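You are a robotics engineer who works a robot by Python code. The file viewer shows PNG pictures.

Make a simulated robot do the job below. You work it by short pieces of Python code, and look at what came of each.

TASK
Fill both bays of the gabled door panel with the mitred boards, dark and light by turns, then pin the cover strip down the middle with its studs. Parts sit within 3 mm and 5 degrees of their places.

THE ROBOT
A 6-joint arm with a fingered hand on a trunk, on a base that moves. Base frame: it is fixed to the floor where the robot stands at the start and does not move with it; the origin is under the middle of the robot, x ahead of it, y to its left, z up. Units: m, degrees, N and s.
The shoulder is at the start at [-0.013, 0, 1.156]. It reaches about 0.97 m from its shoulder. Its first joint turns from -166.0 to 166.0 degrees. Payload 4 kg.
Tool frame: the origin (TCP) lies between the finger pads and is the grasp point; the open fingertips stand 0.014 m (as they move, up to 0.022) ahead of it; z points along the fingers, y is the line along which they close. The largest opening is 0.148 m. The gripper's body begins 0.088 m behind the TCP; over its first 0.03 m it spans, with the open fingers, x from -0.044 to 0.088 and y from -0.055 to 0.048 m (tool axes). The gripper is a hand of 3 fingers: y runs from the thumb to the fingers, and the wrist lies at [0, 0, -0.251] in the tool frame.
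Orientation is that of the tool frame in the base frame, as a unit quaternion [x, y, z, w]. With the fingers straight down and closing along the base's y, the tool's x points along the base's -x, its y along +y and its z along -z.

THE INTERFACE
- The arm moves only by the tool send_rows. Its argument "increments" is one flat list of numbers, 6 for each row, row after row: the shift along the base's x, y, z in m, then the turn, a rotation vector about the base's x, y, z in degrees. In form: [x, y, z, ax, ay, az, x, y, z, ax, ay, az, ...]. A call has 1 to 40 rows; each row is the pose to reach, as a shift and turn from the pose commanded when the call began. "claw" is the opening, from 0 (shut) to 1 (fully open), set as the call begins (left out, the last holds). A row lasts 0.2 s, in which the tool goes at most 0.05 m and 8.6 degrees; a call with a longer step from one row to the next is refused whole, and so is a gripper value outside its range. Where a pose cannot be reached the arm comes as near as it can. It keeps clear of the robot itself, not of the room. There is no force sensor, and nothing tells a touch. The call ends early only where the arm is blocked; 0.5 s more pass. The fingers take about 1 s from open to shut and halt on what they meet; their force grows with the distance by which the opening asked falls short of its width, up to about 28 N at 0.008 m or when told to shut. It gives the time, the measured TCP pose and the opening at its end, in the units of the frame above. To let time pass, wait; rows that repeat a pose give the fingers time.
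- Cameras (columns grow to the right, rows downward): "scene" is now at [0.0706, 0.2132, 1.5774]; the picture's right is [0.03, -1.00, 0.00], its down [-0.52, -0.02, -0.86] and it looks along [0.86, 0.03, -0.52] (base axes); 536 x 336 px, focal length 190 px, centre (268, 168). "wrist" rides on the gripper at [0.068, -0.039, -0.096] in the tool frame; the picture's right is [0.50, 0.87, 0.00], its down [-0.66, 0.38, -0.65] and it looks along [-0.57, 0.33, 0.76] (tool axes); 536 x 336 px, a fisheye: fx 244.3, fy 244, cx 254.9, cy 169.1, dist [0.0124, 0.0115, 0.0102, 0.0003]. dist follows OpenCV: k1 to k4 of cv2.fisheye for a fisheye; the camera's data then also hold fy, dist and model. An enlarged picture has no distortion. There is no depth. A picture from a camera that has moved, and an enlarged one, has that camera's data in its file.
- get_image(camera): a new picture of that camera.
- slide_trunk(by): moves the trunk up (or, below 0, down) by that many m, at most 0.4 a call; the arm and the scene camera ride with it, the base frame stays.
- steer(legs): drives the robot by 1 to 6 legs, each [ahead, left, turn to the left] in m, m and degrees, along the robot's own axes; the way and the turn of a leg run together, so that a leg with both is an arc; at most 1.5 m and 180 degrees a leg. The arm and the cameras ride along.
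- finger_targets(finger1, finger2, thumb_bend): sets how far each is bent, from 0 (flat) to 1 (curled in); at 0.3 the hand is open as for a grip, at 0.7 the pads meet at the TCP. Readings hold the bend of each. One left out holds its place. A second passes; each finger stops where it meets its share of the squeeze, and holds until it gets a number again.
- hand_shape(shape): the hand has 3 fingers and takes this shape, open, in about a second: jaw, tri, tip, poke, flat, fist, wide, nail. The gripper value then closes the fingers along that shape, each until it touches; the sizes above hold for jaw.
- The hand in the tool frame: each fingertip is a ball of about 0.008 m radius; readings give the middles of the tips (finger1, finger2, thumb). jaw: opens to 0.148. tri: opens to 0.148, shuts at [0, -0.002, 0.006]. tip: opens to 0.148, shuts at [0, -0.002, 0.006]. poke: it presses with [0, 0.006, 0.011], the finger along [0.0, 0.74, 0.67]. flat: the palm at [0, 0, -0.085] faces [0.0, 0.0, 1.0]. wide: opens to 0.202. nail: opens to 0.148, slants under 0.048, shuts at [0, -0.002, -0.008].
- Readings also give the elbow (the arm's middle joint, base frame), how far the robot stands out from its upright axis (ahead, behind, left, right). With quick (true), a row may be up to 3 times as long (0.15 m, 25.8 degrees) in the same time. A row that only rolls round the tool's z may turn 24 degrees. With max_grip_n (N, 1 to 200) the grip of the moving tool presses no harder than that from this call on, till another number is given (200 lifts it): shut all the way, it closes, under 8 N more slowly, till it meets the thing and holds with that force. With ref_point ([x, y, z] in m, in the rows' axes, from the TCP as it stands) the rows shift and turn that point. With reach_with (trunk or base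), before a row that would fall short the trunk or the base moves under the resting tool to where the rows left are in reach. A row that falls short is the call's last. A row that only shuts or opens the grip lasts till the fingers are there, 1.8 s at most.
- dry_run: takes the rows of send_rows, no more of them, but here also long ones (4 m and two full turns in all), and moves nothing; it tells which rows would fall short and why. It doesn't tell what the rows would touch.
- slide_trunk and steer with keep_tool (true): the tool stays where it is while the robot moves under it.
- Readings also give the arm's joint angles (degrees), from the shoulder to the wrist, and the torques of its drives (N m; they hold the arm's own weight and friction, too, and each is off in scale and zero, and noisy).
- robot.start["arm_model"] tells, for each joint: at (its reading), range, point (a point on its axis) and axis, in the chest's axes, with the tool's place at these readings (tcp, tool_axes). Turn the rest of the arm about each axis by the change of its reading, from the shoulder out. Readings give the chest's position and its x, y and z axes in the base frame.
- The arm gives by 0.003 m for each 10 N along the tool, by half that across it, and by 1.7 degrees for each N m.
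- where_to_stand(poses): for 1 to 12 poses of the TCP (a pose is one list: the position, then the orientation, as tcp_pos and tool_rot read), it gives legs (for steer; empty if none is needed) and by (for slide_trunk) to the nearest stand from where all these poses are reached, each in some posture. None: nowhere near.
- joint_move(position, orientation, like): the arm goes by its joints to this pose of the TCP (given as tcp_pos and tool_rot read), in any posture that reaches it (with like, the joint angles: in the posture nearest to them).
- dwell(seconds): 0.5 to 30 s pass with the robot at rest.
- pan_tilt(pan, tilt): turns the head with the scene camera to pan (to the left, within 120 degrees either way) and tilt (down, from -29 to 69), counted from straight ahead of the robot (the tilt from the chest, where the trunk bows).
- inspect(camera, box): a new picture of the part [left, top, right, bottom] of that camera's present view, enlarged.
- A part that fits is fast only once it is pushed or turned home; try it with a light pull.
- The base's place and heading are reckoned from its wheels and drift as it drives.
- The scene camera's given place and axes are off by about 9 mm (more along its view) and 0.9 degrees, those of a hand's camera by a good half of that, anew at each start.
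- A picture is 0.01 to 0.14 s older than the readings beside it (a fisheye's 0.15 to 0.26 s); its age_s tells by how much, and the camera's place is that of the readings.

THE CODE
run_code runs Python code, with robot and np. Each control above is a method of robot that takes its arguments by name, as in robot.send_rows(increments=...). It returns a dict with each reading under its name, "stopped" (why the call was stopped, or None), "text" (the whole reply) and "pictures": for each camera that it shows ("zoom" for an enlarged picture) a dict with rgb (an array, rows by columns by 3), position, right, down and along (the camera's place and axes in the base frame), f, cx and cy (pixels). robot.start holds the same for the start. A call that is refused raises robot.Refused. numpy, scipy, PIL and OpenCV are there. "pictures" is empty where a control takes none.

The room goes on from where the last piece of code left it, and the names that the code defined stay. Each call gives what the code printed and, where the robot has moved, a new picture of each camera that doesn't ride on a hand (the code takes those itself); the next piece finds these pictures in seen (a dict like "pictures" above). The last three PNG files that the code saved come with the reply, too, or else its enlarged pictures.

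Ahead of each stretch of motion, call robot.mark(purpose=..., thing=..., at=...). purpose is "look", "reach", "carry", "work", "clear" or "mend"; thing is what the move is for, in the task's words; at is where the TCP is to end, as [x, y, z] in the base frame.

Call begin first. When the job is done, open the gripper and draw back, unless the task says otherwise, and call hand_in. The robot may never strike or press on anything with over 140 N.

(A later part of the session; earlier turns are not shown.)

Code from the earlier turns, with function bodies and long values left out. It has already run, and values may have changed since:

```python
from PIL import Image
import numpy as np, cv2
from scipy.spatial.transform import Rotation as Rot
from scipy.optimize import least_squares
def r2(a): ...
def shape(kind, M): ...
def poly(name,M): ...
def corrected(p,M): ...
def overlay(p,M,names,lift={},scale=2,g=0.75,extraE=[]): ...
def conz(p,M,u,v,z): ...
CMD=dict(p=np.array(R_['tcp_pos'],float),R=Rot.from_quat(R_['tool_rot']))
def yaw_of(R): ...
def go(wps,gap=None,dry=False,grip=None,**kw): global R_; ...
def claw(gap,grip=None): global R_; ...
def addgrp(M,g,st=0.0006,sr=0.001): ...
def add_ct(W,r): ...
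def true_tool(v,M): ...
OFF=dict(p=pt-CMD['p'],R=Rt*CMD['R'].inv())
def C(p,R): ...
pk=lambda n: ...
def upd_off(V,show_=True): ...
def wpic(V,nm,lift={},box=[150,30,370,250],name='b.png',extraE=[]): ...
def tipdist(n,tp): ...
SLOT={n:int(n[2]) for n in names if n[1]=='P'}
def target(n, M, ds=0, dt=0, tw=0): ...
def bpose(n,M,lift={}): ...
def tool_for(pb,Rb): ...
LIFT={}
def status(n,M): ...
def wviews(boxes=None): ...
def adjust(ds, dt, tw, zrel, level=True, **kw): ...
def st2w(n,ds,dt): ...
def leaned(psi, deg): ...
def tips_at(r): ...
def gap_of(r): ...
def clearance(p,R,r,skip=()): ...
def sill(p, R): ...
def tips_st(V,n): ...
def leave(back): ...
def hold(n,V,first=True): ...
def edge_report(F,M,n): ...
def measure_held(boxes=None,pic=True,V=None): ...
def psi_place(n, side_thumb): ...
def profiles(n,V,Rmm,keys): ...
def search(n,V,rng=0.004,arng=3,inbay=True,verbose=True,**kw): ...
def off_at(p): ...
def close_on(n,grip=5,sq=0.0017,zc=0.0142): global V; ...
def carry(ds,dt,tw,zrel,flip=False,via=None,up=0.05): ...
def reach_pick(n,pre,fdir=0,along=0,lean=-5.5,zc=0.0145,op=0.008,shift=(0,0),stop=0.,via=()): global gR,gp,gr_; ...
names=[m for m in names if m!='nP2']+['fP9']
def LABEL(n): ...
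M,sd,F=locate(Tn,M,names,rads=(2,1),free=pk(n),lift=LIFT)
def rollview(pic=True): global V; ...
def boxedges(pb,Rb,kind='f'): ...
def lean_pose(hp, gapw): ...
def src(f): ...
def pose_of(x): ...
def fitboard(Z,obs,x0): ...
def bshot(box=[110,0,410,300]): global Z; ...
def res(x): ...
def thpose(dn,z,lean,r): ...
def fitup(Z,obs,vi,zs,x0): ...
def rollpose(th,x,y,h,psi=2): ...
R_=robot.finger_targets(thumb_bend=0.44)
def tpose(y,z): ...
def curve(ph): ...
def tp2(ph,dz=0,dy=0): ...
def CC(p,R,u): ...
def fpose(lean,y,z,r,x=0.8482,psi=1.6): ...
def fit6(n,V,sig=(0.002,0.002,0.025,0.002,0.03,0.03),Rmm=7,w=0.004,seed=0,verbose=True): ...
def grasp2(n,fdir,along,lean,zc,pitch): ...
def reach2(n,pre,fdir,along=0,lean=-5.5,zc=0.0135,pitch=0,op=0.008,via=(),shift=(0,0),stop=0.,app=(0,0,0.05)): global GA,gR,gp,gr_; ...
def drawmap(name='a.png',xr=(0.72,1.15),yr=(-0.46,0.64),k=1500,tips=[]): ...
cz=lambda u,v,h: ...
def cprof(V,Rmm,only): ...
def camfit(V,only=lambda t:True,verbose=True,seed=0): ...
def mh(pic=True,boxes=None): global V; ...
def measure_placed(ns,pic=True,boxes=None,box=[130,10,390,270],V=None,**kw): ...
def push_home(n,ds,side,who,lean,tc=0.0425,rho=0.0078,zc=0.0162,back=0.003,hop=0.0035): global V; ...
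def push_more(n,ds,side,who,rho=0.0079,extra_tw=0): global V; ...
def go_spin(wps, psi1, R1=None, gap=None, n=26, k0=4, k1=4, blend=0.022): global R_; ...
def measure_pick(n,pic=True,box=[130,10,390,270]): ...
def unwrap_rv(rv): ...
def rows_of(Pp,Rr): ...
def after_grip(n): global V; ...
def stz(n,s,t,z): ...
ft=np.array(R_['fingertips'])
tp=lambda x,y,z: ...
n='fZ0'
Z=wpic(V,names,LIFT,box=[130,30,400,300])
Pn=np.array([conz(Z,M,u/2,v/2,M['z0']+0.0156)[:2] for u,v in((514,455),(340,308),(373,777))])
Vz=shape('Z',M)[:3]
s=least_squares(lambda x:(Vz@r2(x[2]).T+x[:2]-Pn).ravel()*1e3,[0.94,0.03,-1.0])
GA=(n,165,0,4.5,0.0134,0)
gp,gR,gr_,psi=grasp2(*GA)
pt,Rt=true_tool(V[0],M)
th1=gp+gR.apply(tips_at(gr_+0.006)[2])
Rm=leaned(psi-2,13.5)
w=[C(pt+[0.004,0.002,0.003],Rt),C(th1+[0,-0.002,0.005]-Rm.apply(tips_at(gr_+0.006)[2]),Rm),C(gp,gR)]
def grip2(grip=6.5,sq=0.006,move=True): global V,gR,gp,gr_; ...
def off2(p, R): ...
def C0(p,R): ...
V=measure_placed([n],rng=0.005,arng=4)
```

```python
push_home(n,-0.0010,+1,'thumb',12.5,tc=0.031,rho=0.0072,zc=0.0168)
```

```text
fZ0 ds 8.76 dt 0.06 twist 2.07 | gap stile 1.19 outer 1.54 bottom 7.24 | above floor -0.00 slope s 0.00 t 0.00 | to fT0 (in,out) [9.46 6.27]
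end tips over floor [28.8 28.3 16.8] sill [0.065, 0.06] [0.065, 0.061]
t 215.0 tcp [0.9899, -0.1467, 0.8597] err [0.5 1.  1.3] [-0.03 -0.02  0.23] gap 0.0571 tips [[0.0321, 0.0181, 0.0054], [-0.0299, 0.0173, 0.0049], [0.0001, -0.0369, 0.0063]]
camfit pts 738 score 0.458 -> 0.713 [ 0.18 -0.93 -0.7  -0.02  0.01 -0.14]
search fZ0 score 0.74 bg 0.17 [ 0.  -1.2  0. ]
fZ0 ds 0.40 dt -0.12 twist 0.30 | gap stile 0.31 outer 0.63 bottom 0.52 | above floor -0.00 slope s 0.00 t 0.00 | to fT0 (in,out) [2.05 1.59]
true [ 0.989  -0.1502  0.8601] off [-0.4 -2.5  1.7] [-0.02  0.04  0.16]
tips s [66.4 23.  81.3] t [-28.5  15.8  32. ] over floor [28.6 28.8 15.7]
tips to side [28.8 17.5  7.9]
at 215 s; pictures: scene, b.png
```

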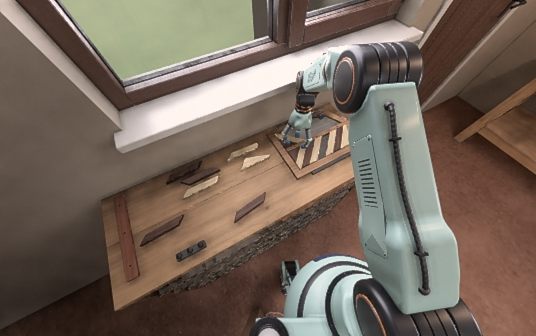

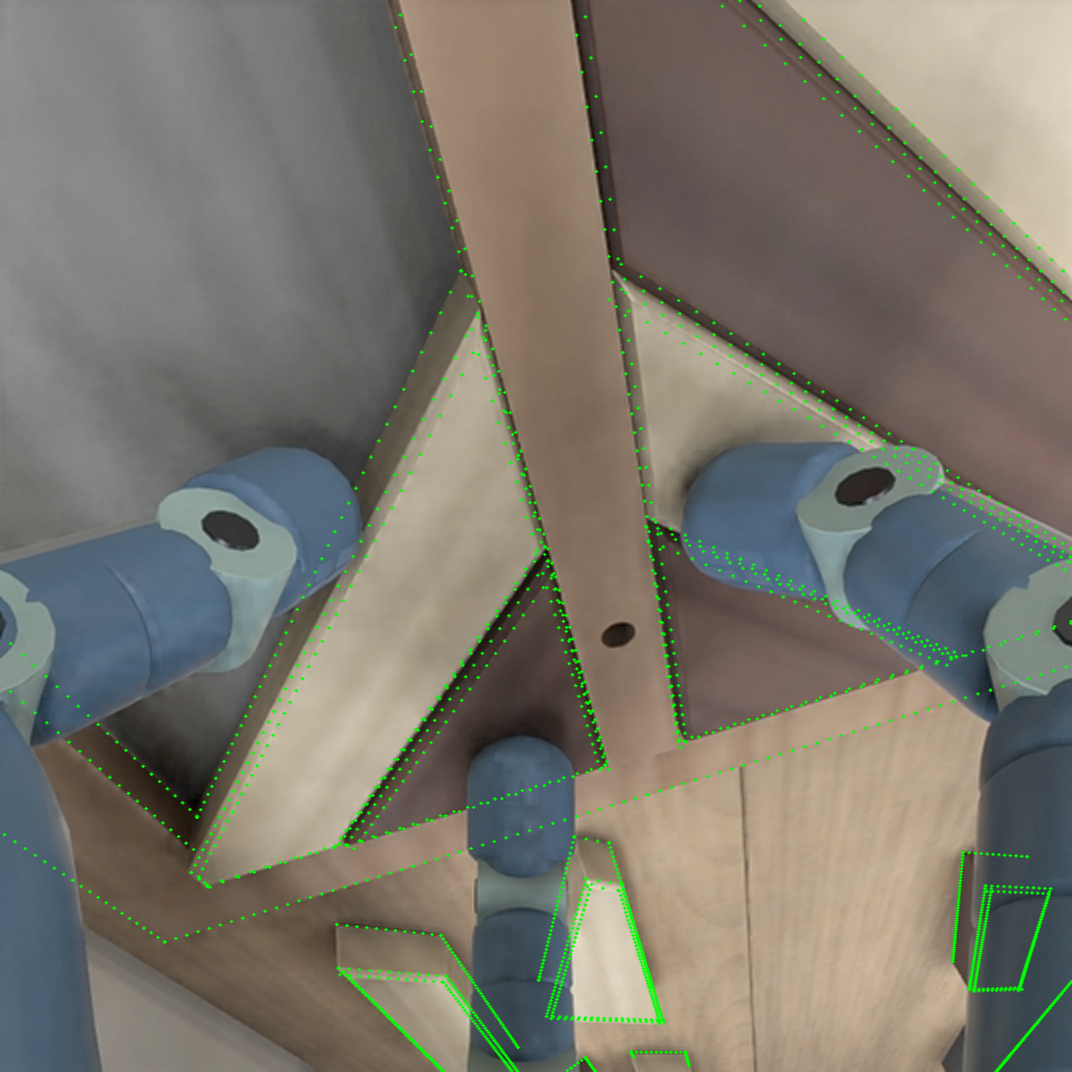

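```python
pt,Rt=true_tool(V[0],M)
go([C(pt+st2w(n,-0.0016,0),Rt)],vmax=0.003,amax=0.004)
V=measure_placed([n],rng=0.003,arng=2,pic=False)
m='fQ0'
for al in(0,-0.005,-0.01):
    p,R,r,psi=grasp2(m,180,al,-5,0.0136,0);pb,Rb=bpose(m,M);hp=R.inv().apply(pb-p);hR=R.inv()*Rb
    c,a=target(m,M,-0.009,-0.0016,3);Rt_=Rot.from_euler('z',a)*hR.inv();ph=np.r_[c,M['z0']+M['fl']+0.006]-Rt_.apply(hp);T=ph+Rt_.apply(tips_at(r));q=(T[:,:2]-[M['px'],M['py']])@r2(M['pa'])
    print(al,p.round(4),round(r,4),round(psi,1),clearance(p,R,r+0.007),sill(p,R),'place',ph.round(4),sill(ph,Rt_),(q[:,0]*1e3).round(0),((q[:,1]-M['a'])*1e3).round(0))
for a_ in((-0.008,-0.0016,3),(-0.009,-0.001,3),(-0.009,-0.0005,3)):
    N=dict(M);c,an=target(m,N,*a_);N.update({m+'.x':c[0],m+'.y':c[1],m+'.a':an});status(m,N)
```

```text
t 215.6 tcp [0.9882, -0.1454, 0.8587] err [-1.1  0.7  0.3] [-0.03 -0.02  0.23] gap 0.0562 tips [[0.0321, 0.0181, 0.0054], [-0.031, 0.0178, 0.0063], [0.0001, -0.0369, 0.0063]]
camfit pts 736 score 0.528 -> 0.717 [-0.86 -0.9   0.8  -0.02  0.01 -0.22]
search fZ0 score 0.74 bg 0.17 [-0.6  0.9  0. ]
fZ0 ds -0.21 dt -0.81 twist 0.30 | gap stile -0.38 outer 1.32 bottom -0.09 | above floor -0.00 slope s 0.00 t 0.00 | to fT0 (in,out) [1.13 0.67]
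true [ 0.9886 -0.149   0.8606] off [-0.7 -2.9  2.3] [0.02 0.11 0.22]
0 [0.9922 0.0507 0.839 ] 0.0329 -269.4 ([('fP4', [75.4, 77.5, 16.8]), ('fQ0', [10.5, 10.5, 13.6])], array([11.1, 11.1, 16.4])) [0.107, 0.109] place [ 1.037  -0.3457  0.8549] [0.063, 0.065] [264. 221. 275.] [21. 59. 77.]
-0.005 [0.9917 0.0457 0.839 ] 0.0318 -269.4 ([('fP4', [75.4, 77.3, 18.4]), ('fQ0', [10.5, 10.5, 13.6])], array([11.2, 11.2, 16.3])) [0.108, 0.11] place [ 1.0333 -0.3491  0.8549] [0.067, 0.069] [267. 226. 278.] [18. 55. 72.]
-0.01 [0.9912 0.0407 0.839 ] 0.0307 -269.4 ([('fP4', [75.5, 77.1, 19.8]), ('fQ0', [10.5, 10.5, 13.6])], array([11.3, 11.3, 16.2])) [0.108, 0.111] place [ 1.0296 -0.3525  0.8549] [0.071, 0.072] [270. 230. 281.] [16. 51. 68.]
fQ0 ds -8.00 dt -1.60 twist 3.00 | gap stile 1.31 outer 1.22 gable [2.73 9.89] | above floor -9.87 slope s 0.00 t 0.00
fQ0 ds -9.00 dt -1.00 twist 3.00 | gap stile 1.91 outer 0.62 gable [ 3.37 10.54] | above floor -9.87 slope s 0.00 t 0.00
fQ0 ds -9.00 dt -0.50 twist 3.00 | gap stile 2.41 outer 0.12 gable [ 3.15 10.32] | above floor -9.87 slope s 0.00 t 0.00
at 216 s; pictures: scene, 1269_zoom.png, 1270_zoom.png, 1271_zoom.png
```

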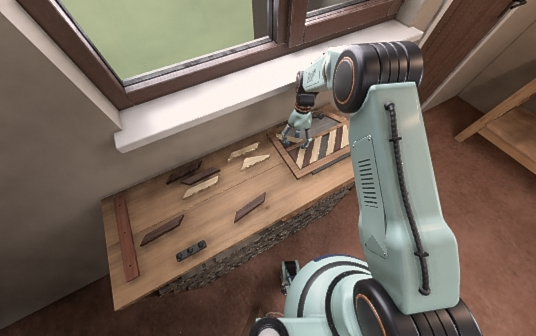

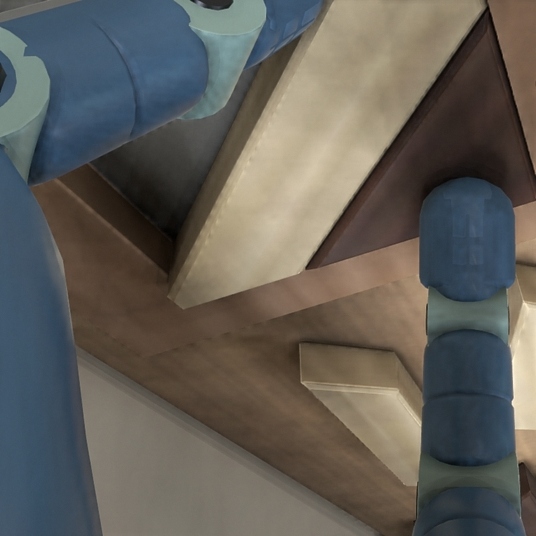

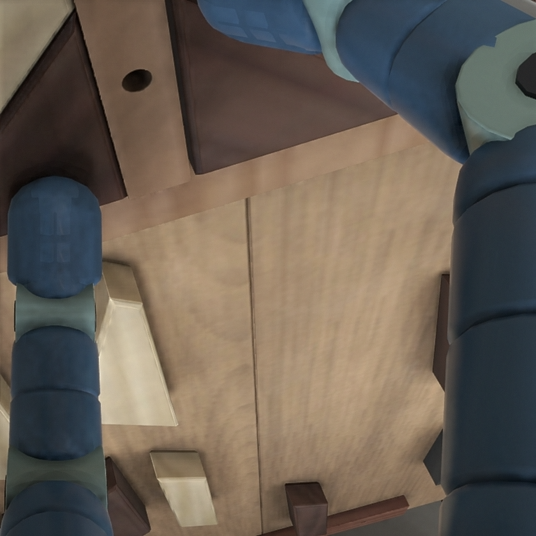

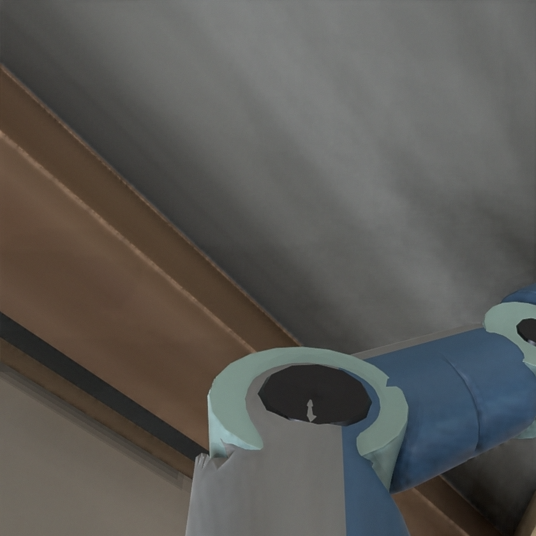

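```python
def dr(p,R):
    inc=list(np.array(p)-CMD['p'])+list(np.degrees((R*CMD['R'].inv()).as_rotvec()));return robot.dry_run(increments=[float(x) for x in inc])['text'].split('\n')[0][:150]
print(R_['joint angles'],R_['joints allow a turn about the tool\'s z of'] if 'joints allow a turn about the tool\'s z of' in R_ else list(R_))
for p,psi,l in(([1.037,-0.346,0.87],49,-5),([1.037,-0.346,0.855],52,-5),([1.037,-0.346,0.855],55,-5),([1.04,-0.35,0.85],46,-14),([1.04,-0.35,0.85],50,-14),([1.03,-0.31,0.87],50,-5),([0.992,0.05,0.84],90.6,-5),([0.987,0.28,0.84],91,-5),([0.82,0.147,0.84],99,-5),([1.056,0.067,0.84],89,-9)):
    print(p,psi,l,dr(p,leaned(psi,l)))
```

```text
[-6.7, 53.5, 0.0, 75.0, 5.1, 57.8, -159.8] [330.0, -10.0]
[1.037, -0.346, 0.87] 49 -5 every row is in reach
[1.037, -0.346, 0.855] 52 -5 every row is in reach
[1.037, -0.346, 0.855] 55 -5 would fall short: row 1 (row 1: joint 6 at its end (1 is at the shoulder); short by 0.034 m and 3.0 degrees; no clear posture reaches the last pose fr
[1.04, -0.35, 0.85] 46 -14 every row is in reach
[1.04, -0.35, 0.85] 50 -14 every row is in reach
[1.03, -0.31, 0.87] 50 -5 every row is in reach
[0.992, 0.05, 0.84] 90.6 -5 every row is in reach
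[0.987, 0.28, 0.84] 91 -5 every row is in reach
[0.82, 0.147, 0.84] 99 -5 every row is in reach
[1.056, 0.067, 0.84] 89 -9 every row is in reach
at 216 s; pictures: scene
```

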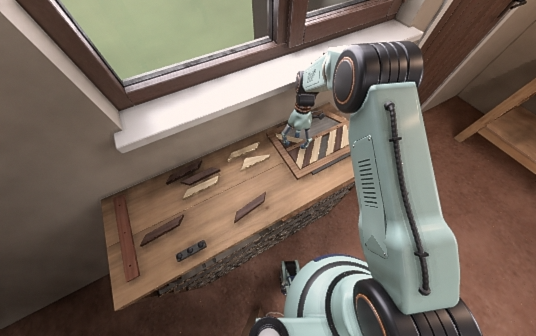

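```python
n='fQ0'
reach2(n,leave(st2w('fZ0',1,1)/2**.5),180,along=-0.002,lean=-5,zc=0.0134,op=0.007,app=(0,0,0.045))
V,k,td=measure_pick(n)
```

```text
[0.992  0.0487 0.8388] 0.0325 -269.4 ([('fP4', [75.4, 77.4, 17.4]), ('fQ0', [10.5, 10.5, 13.6])], array([11. , 11. , 16.1])) sill [0.107, 0.11]
t 218.9 tcp [0.9913, 0.0506, 0.8396] err [-0.3  0.9  2.4] [-0.26 -0.11 -0.18] gap 0.0634 tips [[0.035, 0.0201, 0.0054], [-0.0339, 0.0202, 0.0054], [0.0001, -0.0397, 0.0052]]
camfit pts 217 score 0.521 -> 0.688 [-0.13  0.48  0.5  -0.14  0.11  0.02]
search fQ0 score 0.58 bg 0.14 [-0.3 -0.6  0. ]
fQ0 moved [-0.41 -0.62  0.08]
true [0.9924 0.0485 0.839 ] off [ 0.9 -1.1  1.8] [-0.39 -0.   -0.25]
tip heights [11.7 11.3 16.9] to side [10.3 10.  14.5]
at 219 s; pictures: scene, b.png
```

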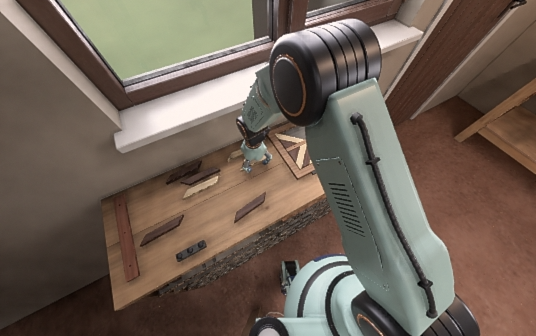

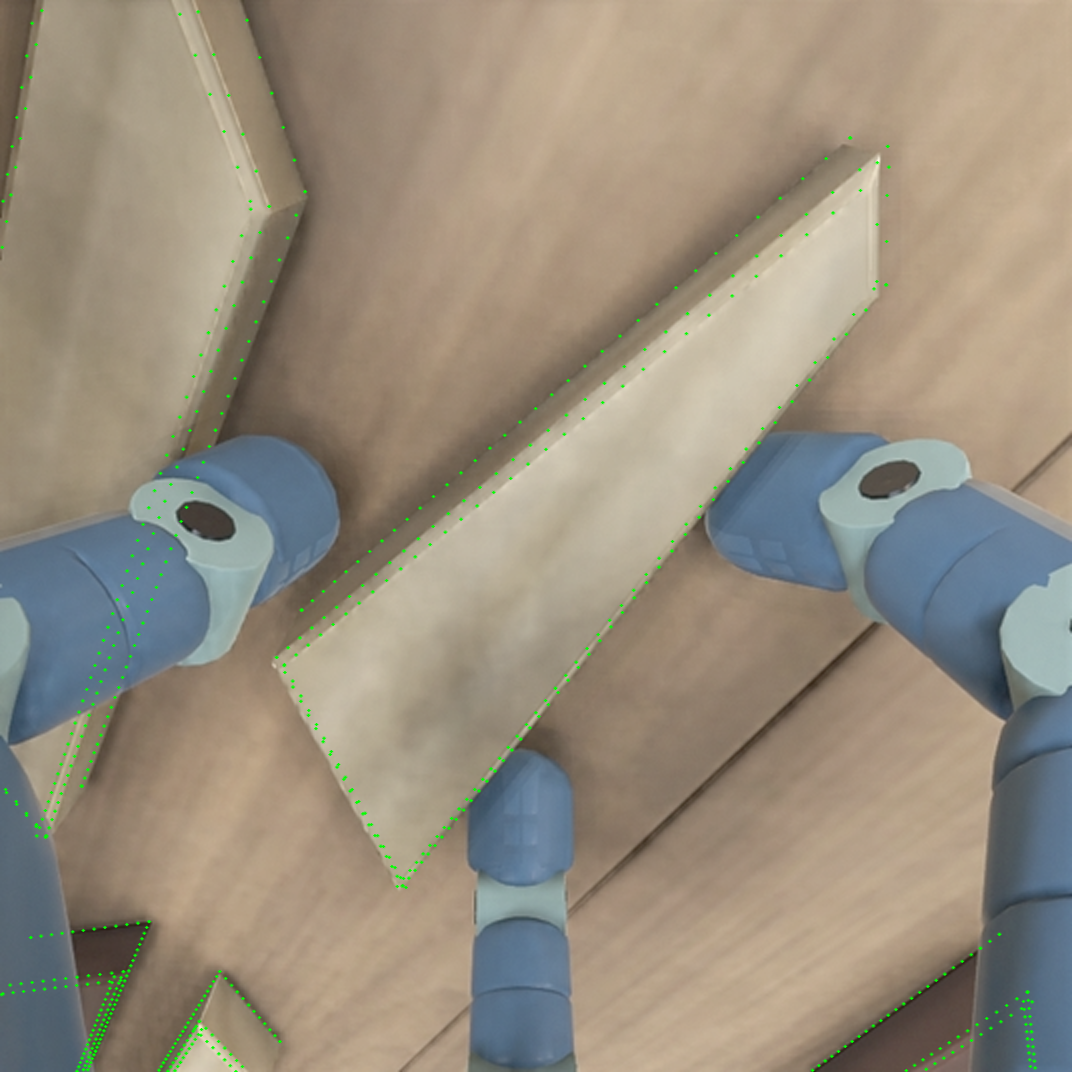

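```python
grip2(grip=5.5,sq=0.005)
```

```text
centre by [-0.8 -0.  -0.8]
t 220.0 tcp [0.9914, 0.0506, 0.8396] err [-0.2  0.9  2.4] [-0.26 -0.11 -0.18] gap 0.0451 tips [[0.0222, 0.0151, 0.0051], [-0.0218, 0.0146, 0.0041], [-0.0003, -0.0323, 0.0056]]
camfit pts 224 score 0.441 -> 0.66 [-0.55 -0.47  0.25 -0.12  0.12  0.03]
fit6 fQ0 pts 292 score 0.179 -> 0.575 [ 2.11  0.85  0.22  1.14 -0.1  -0.12]
fit6 fQ0 pts 301 score 0.585 -> 0.584 [ 0.    0.01 -0.01 -0.01  0.03  0.03]
true [0.992  0.0477 0.8388] off [ 0.5 -1.9  1.6] [-0.37  0.01 -0.24]
tip heights [12.3 13.  15.7] to side [7.9 7.1 5.5] z 1.1
in hand [-22.   -8.7  18.1] [  -3.34    3.8  -134.6 ]
at 220 s; pictures: scene, b.png
```

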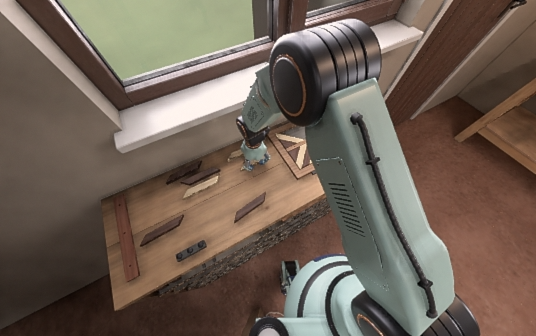

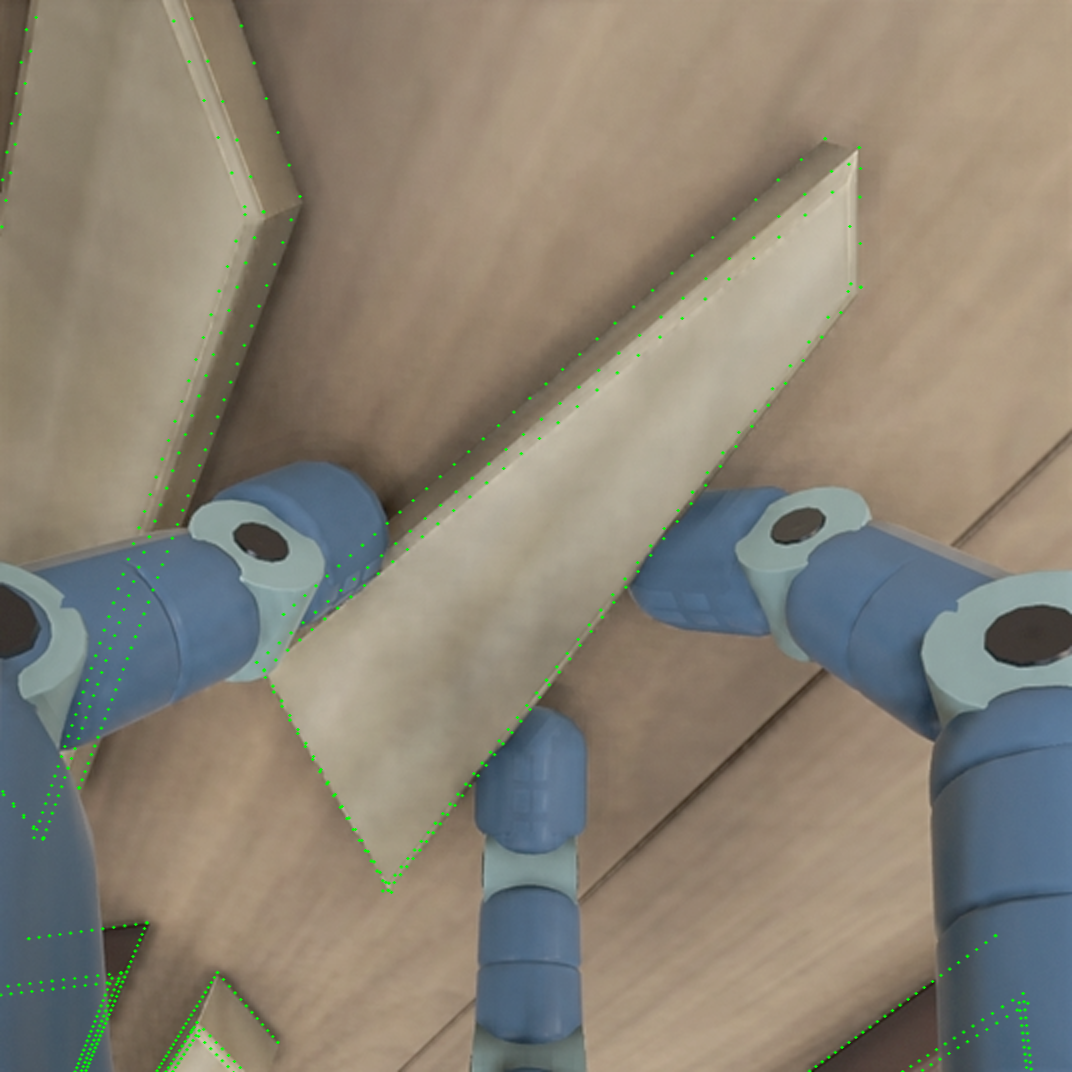

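```python
carry(-0.010,-0.0018,3.5,0.0215,up=0.04,via=[(np.array([1.005,-0.16,0.893]),leaned(62,-5))])
st=mh()
```

```text
to [ 1.0332 -0.3459  0.869 ] 49.0 sill [0.065, 0.067]
t 223.7 tcp [1.0345, -0.3448, 0.8687] err [-0.4  0.3  1.3] [ 0.15 -0.3   0.1 ] gap 0.0447 tips [[0.0219, 0.0128, 0.0049], [-0.0216, 0.0135, 0.0046], [0.0, -0.0326, 0.0056]]
camfit pts 668 score 0.409 -> 0.683 [-0.57 -0.5   1.06 -0.17  0.07 -0.11]
fit6 fQ0 pts 293 score 0.368 -> 0.697 [ 0.37 -1.06  0.29  0.37 -0.04 -0.05]
fit6 fQ0 pts 304 score 0.71 -> 0.71 [0. 0. 0. 0. 0. 0.]
true [ 1.0345 -0.3463  0.8686] off [-0.4 -1.2  1.1] [-0.03 -0.18  0.11]
in hand [-21.4  -9.7  17.8] [  -3.37    3.77 -134.31]
fQ0 ds -8.54 dt -0.09 twist 3.90 | gap stile 3.62 outer -0.48 gable [1.16 9.97] | above floor 21.47 slope s 0.08 t 0.13
tips s [261.8 229.  275.8] t [25.8 54.3 74.1] over floor [32.4 32.5 35.7]
at 224 s; pictures: scene, b.png
```

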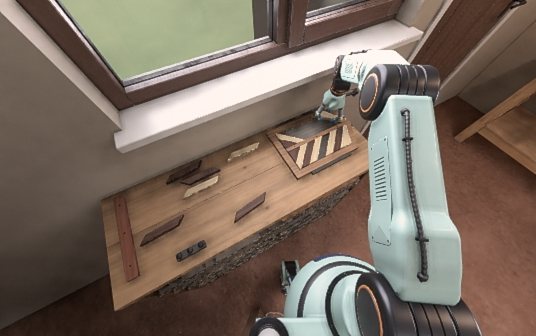

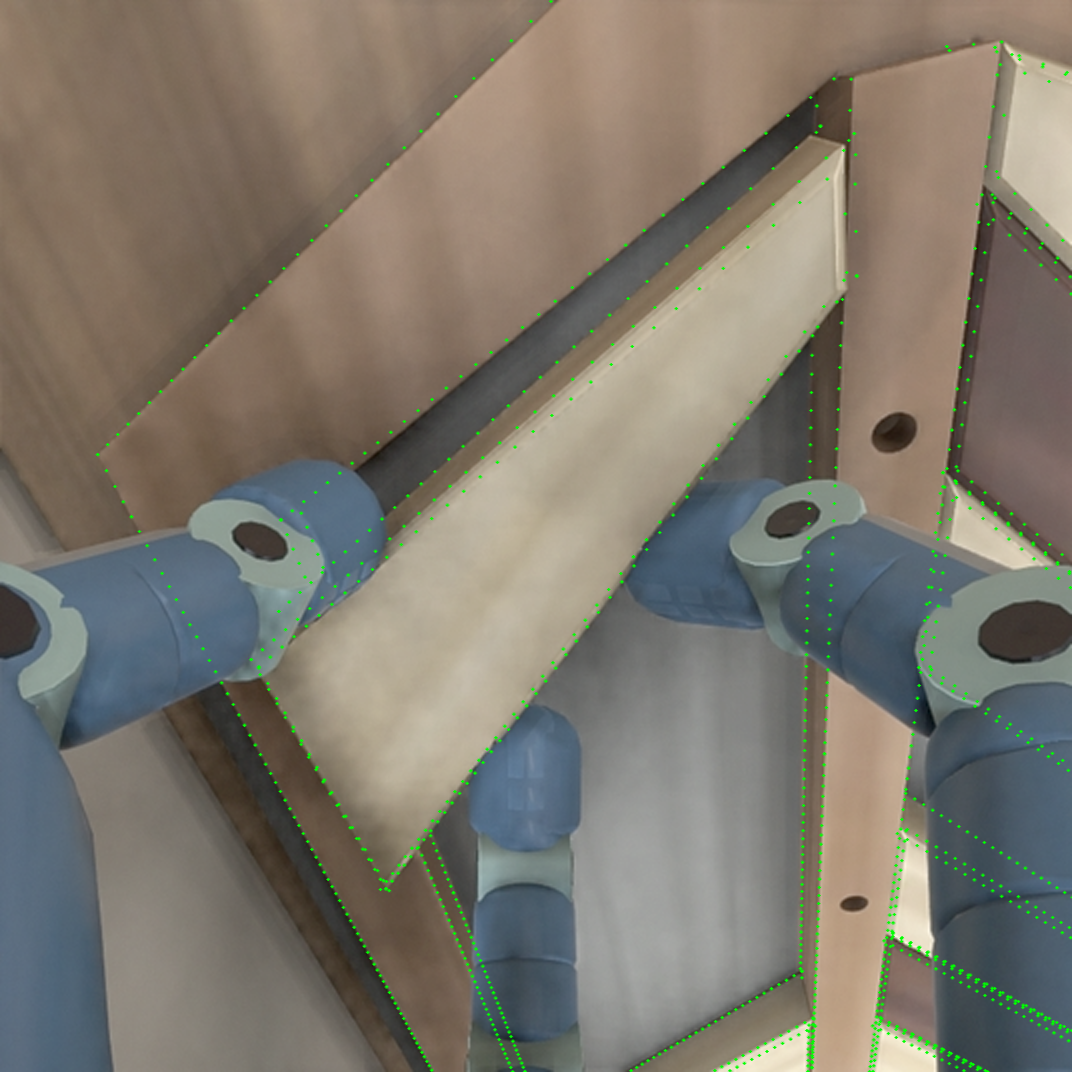

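```python
adjust(-0.0100,-0.0021,3.7,0.0065,level=False)
st=mh()
```

```text
move [ -2.06   1.5  -14.97] [-0.  -0.  -0.2]
t 224.9 tcp [1.0331, -0.3422, 0.8536] err [0.2 1.4 1.1] [ 0.22 -0.17 -0.17] gap 0.0447 tips [[0.0219, 0.0128, 0.0049], [-0.0216, 0.0135, 0.0046], [0.0, -0.0326, 0.0056]]
camfit pts 573 score 0.303 -> 0.718 [-0.57 -0.5   1.86 -0.09  0.01 -0.07]
fit6 fQ0 pts 308 score 0.74 -> 0.74 [0. 0. 0. 0. 0. 0.]
fit6 fQ0 pts 308 score 0.74 -> 0.74 [0. 0. 0. 0. 0. 0.]
true [ 1.0314 -0.3441  0.8548] off [-1.5 -0.5  2.4] [ 0.04 -0.17 -0.23]
in hand [-21.4  -9.7  17.8] [  -3.37    3.77 -134.31]
fQ0 ds -10.64 dt -3.13 twist 3.36 | gap stile 0.10 outer 2.67 gable [ 5.2  13.03] | above floor 7.76 slope s 0.01 t 0.13
tips s [259.3 226.7 273.7] t [22.6 51.4 70.8] over floor [18.7 18.8 22. ]
at 225 s; pictures: scene, b.png
```

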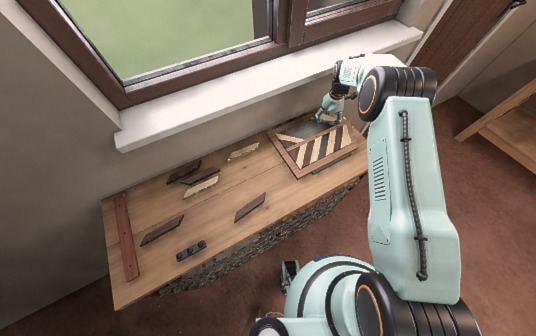

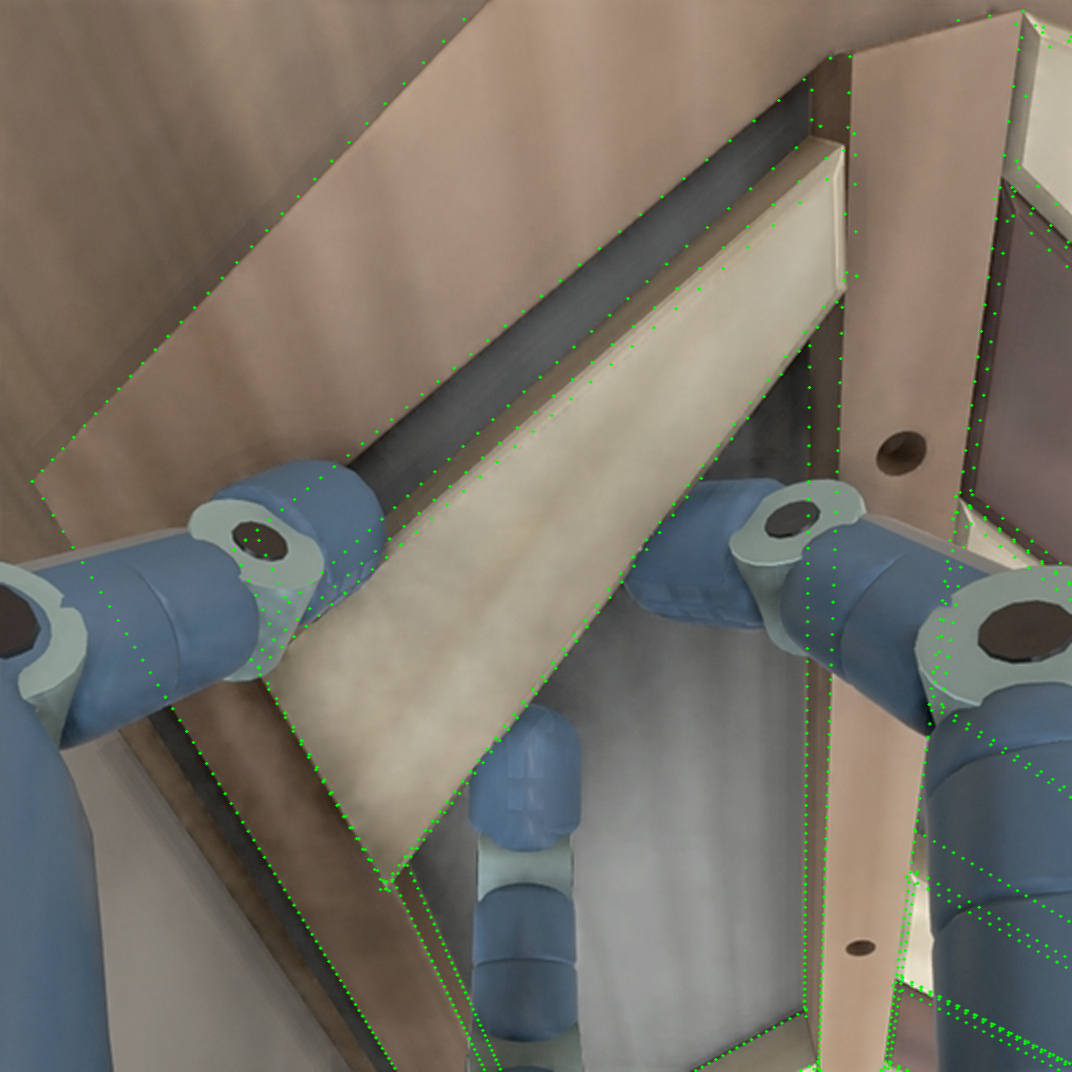

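```python
claw(gap_of(0.037))
V=measure_placed([n],rng=0.005,arng=3,pic=False);tips_st(V,n)
push_home(n,0.0008,-1,'fingers',8,tc=0.0415,zc=0.015,back=0.002,hop=0.001)
```

```text
t 226.0 tcp [1.033, -0.3422, 0.8539] err [0.1 1.4 1.4] [ 0.22 -0.17 -0.17] gap 0.0589 tips [[0.0323, 0.0194, 0.0054], [-0.0322, 0.0186, 0.0065], [0.0003, -0.0379, 0.0052]]
camfit pts 587 score 0.482 -> 0.695 [-0.06 -0.9   0.61 -0.13  0.04 -0.06]
search fQ0 score 0.63 bg 0.15 [ 0.9 -0.6  0. ]
fQ0 ds -9.99 dt -2.20 twist 3.36 | gap stile 1.03 outer 1.74 gable [ 4.22 12.05] | above floor -0.00 slope s 0.00 t 0.00
true [ 1.0318 -0.3445  0.8538] off [-1.1 -0.8  1.4] [-0.01 -0.16 -0.21]
tips s [263.  216.  277.9] t [11.1 55.3 74.8] over floor [16.6 15.4 21.9]
fQ0 ds -9.99 dt -2.20 twist 3.36 | gap stile 1.03 outer 1.74 gable [ 4.22 12.05] | above floor -0.00 slope s 0.00 t 0.00
end tips over floor [15.5 14.5 23.7] sill [0.068, 0.071] [0.068, 0.07]
t 227.6 tcp [1.0417, -0.353, 0.8514] err [ 1.2  1.4 -1. ] [-0.05 -0.01 -0.08] gap 0.0591 tips [[0.0318, 0.0201, 0.0062], [-0.0322, 0.0186, 0.0065], [-0.0001, -0.0375, 0.0058]]
camfit pts 353 score 0.283 -> 0.711 [-0.52 -0.91  0.39 -0.06  0.1   0.25]
search fQ0 score 0.66 bg 0.17 [0.3 1.5 0. ]
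fQ0 ds -0.89 dt 0.53 twist 0.00 | gap stile 0.85 outer -0.21 gable [0.15 1.79] | above floor -0.00 slope s 0.00 t 0.00
true [ 1.0395 -0.3541  0.8527] off [-1.   0.3  0.3] [-0.04  0.07  0.27]
tips s [270.9 226.4 288.1] t [18.5 64.4 81.5] over floor [13.7 13.4 21.9]
tips to side [ 8.5  7.5 12.7]
at 228 s; pictures: scene, b.png
```

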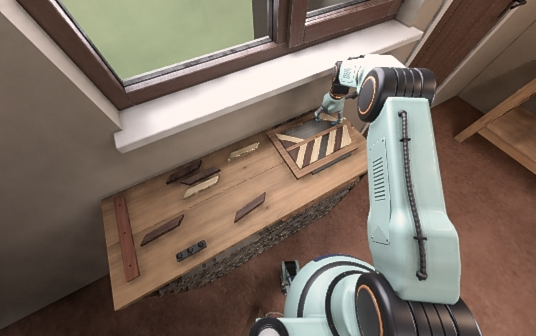

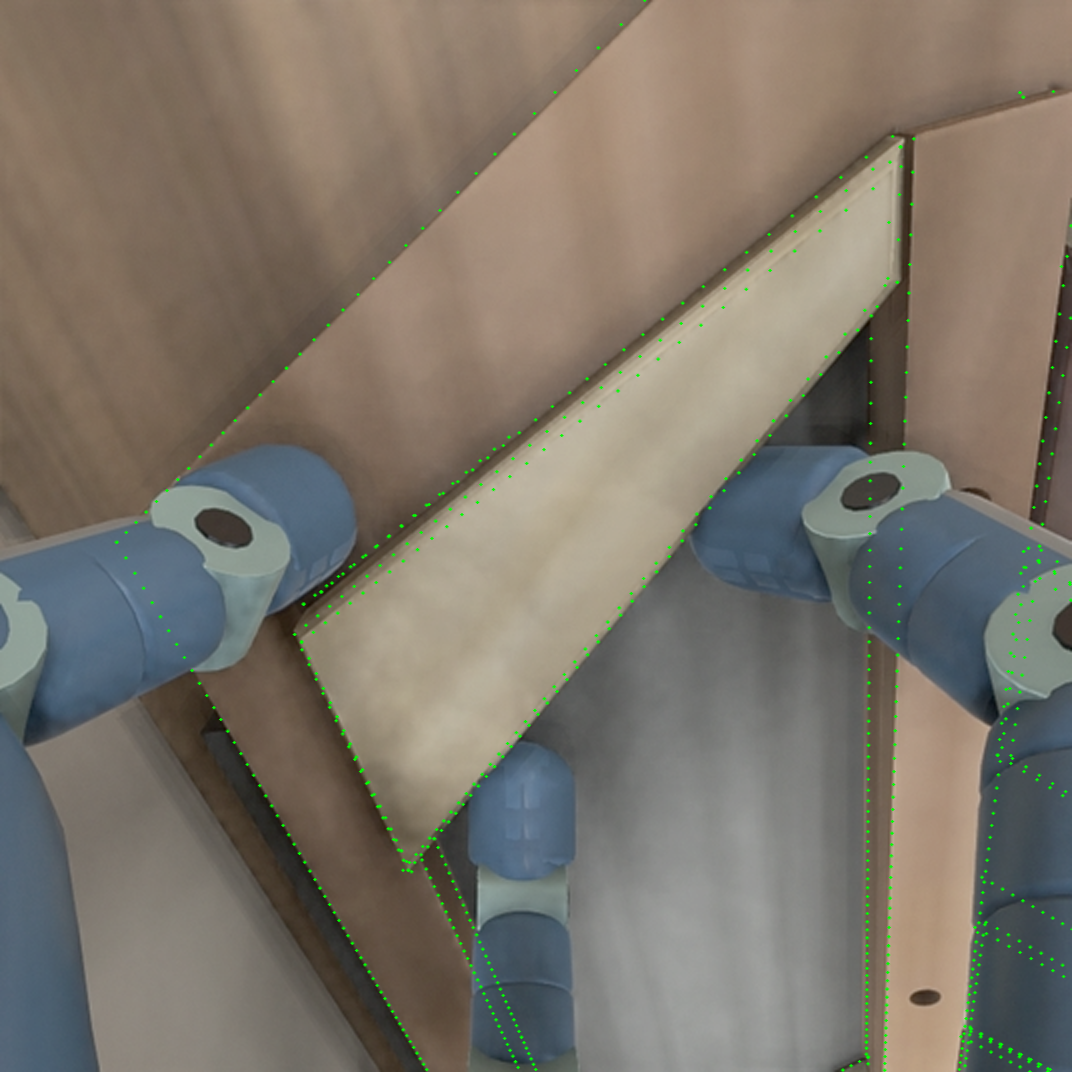

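```python
SLOT.update({'fP5':5,'fP2':4,'fP3':3,'fP4':2,'fP1':1})
def pick_ok(td,op):
    assert td[:2].min()>7.6 and td[:2].max()<7+op*500+4 and 9<td[2]<7+op*1000+5,td
def flip_for(n,psi):
    return [abs(((yaw_of(tool_for(np.r_[target(n,M)[0],0.85],Rot.from_euler('z',M['pa']+np.pi*f))[1])-psi+180)%360)-180)<20 for f in(0,1)][1]
n='fP5'
reach2(n,leave(-st2w('fQ0',1,1)/2**.5),180,lean=-5.5,zc=0.0136,op=0.007,app=(0,0,0.045),via=[(np.array([0.94,-0.1,0.90]),leaned(68,-5.5))])
V,k,td=measure_pick(n);pick_ok(td,0.007)
grip2()
carry(-0.009,0,3.3,0.0215,flip=flip_for(n,46),up=0.04,via=[(np.array([0.94,-0.1,0.895]),leaned(68,-5.5))])
st=mh()
```

```text
[0.8189 0.1453 0.839 ] 0.0276 -260.7 ([('fP5', [10.5, 10.5, 14.0])], array([11.3, 11.3, 16.3])) sill [0.28, 0.283]
t 231.7 tcp [0.8186, 0.1451, 0.8366] err [ 0.7 -1.1 -0.8] [-0.2   0.03 -0.08] gap 0.0531 tips [[0.03, 0.0174, 0.006], [-0.0303, 0.0183, 0.0058], [-0.0003, -0.0357, 0.0063]]
Traceback (most recent call last):
  File "code164", line 8, in <module>
    V,k,td=measure_pick(n);pick_ok(td,0.007)
           ~~~~~~~~~~~~^^^
  File "code144", line 23, in measure_pick
    V=wviews();add_ct(V[0],R_);camfit(V,lambda t:not t.startswith(n));old=np.array([M[k] for k in pk(n)])
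                               ~~~~~~^^^^^^^^^^^^^^^^^^^^^^^^^^^^^^^^
  File "code140", line 29, in camfit
    PR,J,offs=cprof(V,6,only);ar=np.arange(len(PR));xc=np.array([M[k] for k in ks])
              ~~~~~^^^^^^^^^^
  File "code140", line 26, in cprof
    return np.vstack(PR),np.vstack(JJ),offs
           ~~~~~~~~~^^^^
ValueError: need at least one array to concatenate
at 232 s; pictures: scene, 1345_zoom.png, 1346_zoom.png, 1347_zoom.png
```

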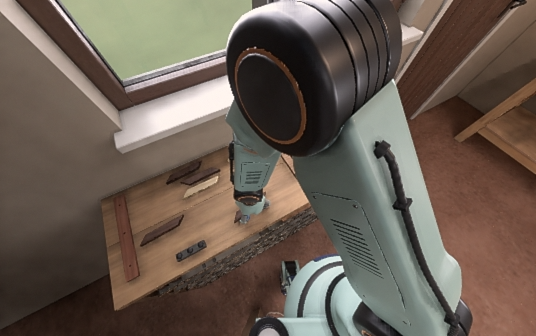

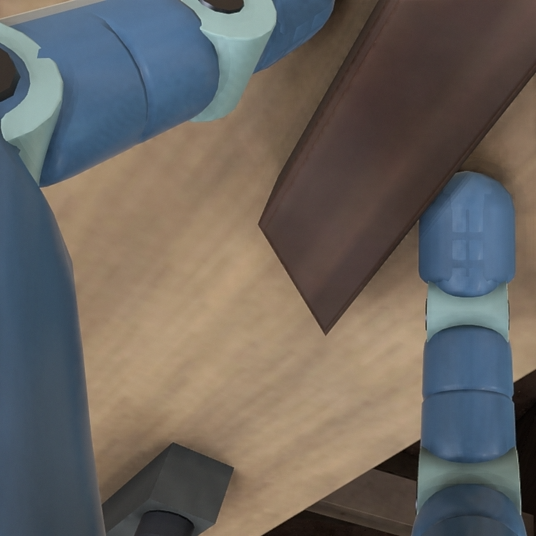

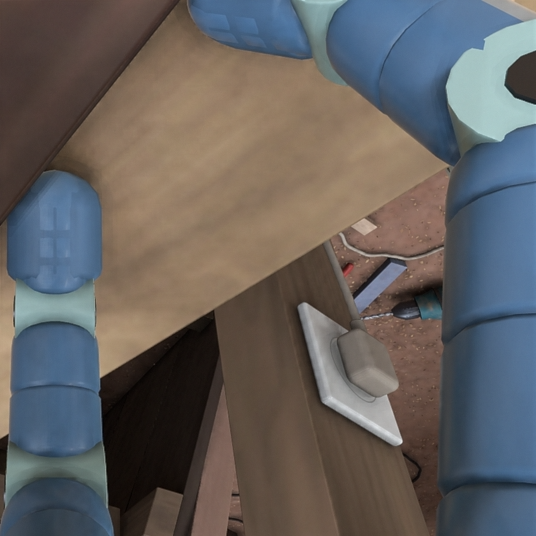

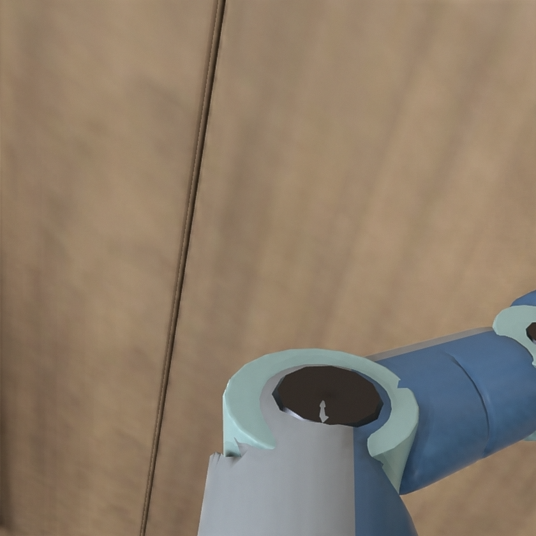

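```python
def measure_pick(n,pic=True,box=[130,10,390,270]):
    V=wviews();add_ct(V[0],R_);camfit(V);old=np.array([M[k] for k in pk(n)])
    search(n,V,rng=0.002,arng=1.5,inbay=False);camfit(V,verbose=False)
    pt,Rt=upd_off(V);tp=pt+Rt.apply(R_['fingertips']);print('tip heights',((tp[:,2]-M['z0'])*1e3).round(1),'to side',tipdist(n,tp))
    if pic:wpic(V,names,LIFT,box=box)
    return V,0,tipdist(n,tp)
def after_grip(n):
    global V
    V=wviews();add_ct(V[0],R_);g=V[0]['grp'];addgrp(M,g)
    o,Rc_=corrected(V[0],M);pt,Rt=true_tool(V[0],M);d=CMD['p']+OFF['p']-pt
    for i in range(3):M[g+'.t%d'%i]+=d[i]
    for k in('.z','.gx','.gy'):M[n+k]=0
    fit6(n,V,sig=(0.002,0.002,0.04,0.001,0.015,0.015),w=0.008)
    pt,Rt=upd_off(V);tp=pt+Rt.apply(R_['fingertips']);td=tipdist(n,tp);print('tip heights',((tp[:,2]-M['z0'])*1e3).round(1),'to side',td,'z',round(M[n+'.z']*1e3,1))
    hold(n,V);wpic(V,names,LIFT,box=[130,10,390,270],name='a.png');assert td.max()<9.5
V,k,td=measure_pick(n)
```

```text
camfit pts 166 score 0.211 -> 0.813 [-0.6  -1.47 -0.53  0.04  0.13 -0.08]
search fP5 score 0.67 bg 0.18 [0. 0. 0.]
true [0.8188 0.1446 0.8366] off [ 0.9 -1.6 -0.8] [-0.02  0.25 -0.12]
tip heights [ 8.7  8.8 13.3] to side [10.9 11.7 14.9]
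at 232 s; pictures: b.png
```

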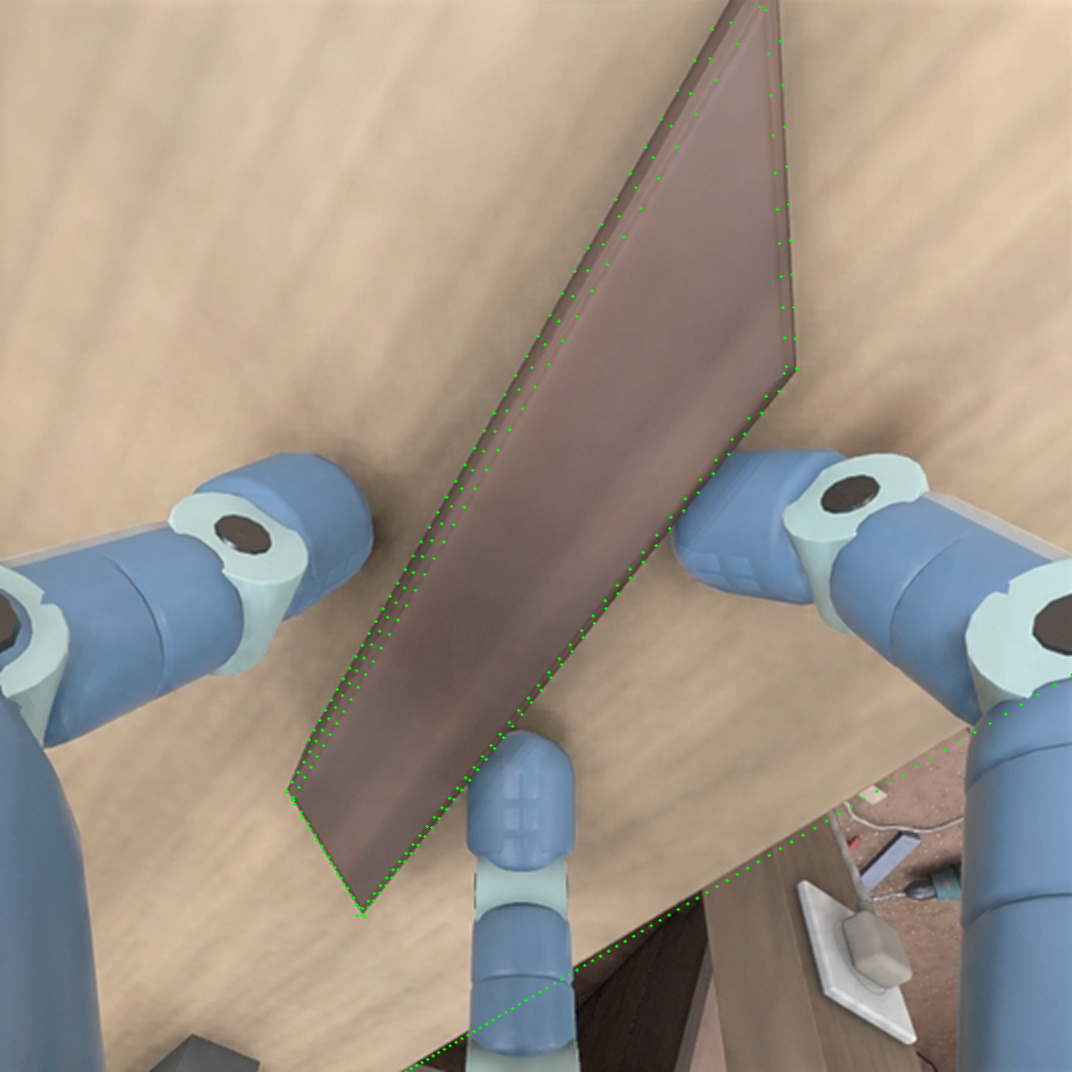

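```python
grip2()
carry(-0.009,0,3.3,0.0215,flip=flip_for(n,46),up=0.04,via=[(np.array([0.94,-0.1,0.895]),leaned(68,-5.5))])
st=mh()
```

```text
centre by [0.2 0.  2.6]
t 232.3 tcp [0.8173, 0.1471, 0.8403] err [-0.8  0.9  0.3] [-0.12 -0.04 -0.07] gap 0.0362 tips [[0.0213, 0.0128, 0.0055], [-0.0211, 0.0138, 0.0038], [0.0002, -0.0269, 0.0055]]
t 232.7 tcp [0.8173, 0.147, 0.8402] err [-0.8  0.8  0.2] [-0.12 -0.04 -0.07] gap 0.0362 tips [[0.0159, 0.0118, 0.0036], [-0.0161, 0.0123, 0.0029], [0.0002, -0.0269, 0.0055]]
fit6 fP5 pts 328 score 0.403 -> 0.684 [1.52 0.5  0.03 0.82 1.53 0.4 ]
fit6 fP5 pts 332 score 0.697 -> 0.694 [-0.01 -0.   -0.   -0.01 -0.01  0.02]
true [0.819  0.1446 0.8392] off [ 0.9 -1.6 -0.8] [-0.13  0.08  0.  ]
tip heights [14.2 14.8 15.9] to side [6.8 7.4 4.7] z 0.8
in hand [-0.9 -7.3 18.8] [  -2.51    2.9  -135.05]
to [ 1.025  -0.3124  0.87  ] 49.3 sill [0.07, 0.071]
t 236.5 tcp [1.026, -0.3118, 0.8697] err [-0.6 -0.1  1.3] [ 0.14 -0.22  0.16] gap 0.0356 tips [[0.0159, 0.0118, 0.0036], [-0.0161, 0.0123, 0.0029], [0.0002, -0.0269, 0.0055]]
camfit pts 832 score 0.276 -> 0.711 [-0.97 -2.91  0.3  -0.01  0.08 -0.06]
fit6 fP5 pts 337 score 0.409 -> 0.631 [ 1.    0.   -0.4  -0.45  1.01 -0.65]
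fit6 fP5 pts 336 score 0.642 -> 0.642 [0. 0. 0. 0. 0. 0.]
true [ 1.0258 -0.3122  0.8691] off [-0.8 -0.5  0.7] [ 0.26 -0.08  0.17]
in hand [-1.6 -8.  19.3] [  -1.57    2.16 -135.43]
fP5 ds -9.30 dt 1.86 twist 3.06 | gap stile 3.74 outer 0.03 | above floor 20.17 slope s 0.41 t 1.08 | to fQ0 (in,out) [1.67 8.8 ]
tips s [223.7 199.4 237.7] t [22.3 43.1 61.7] over floor [34.6 35.2 35.2]
at 236 s; pictures: scene, a.png, b.png
```

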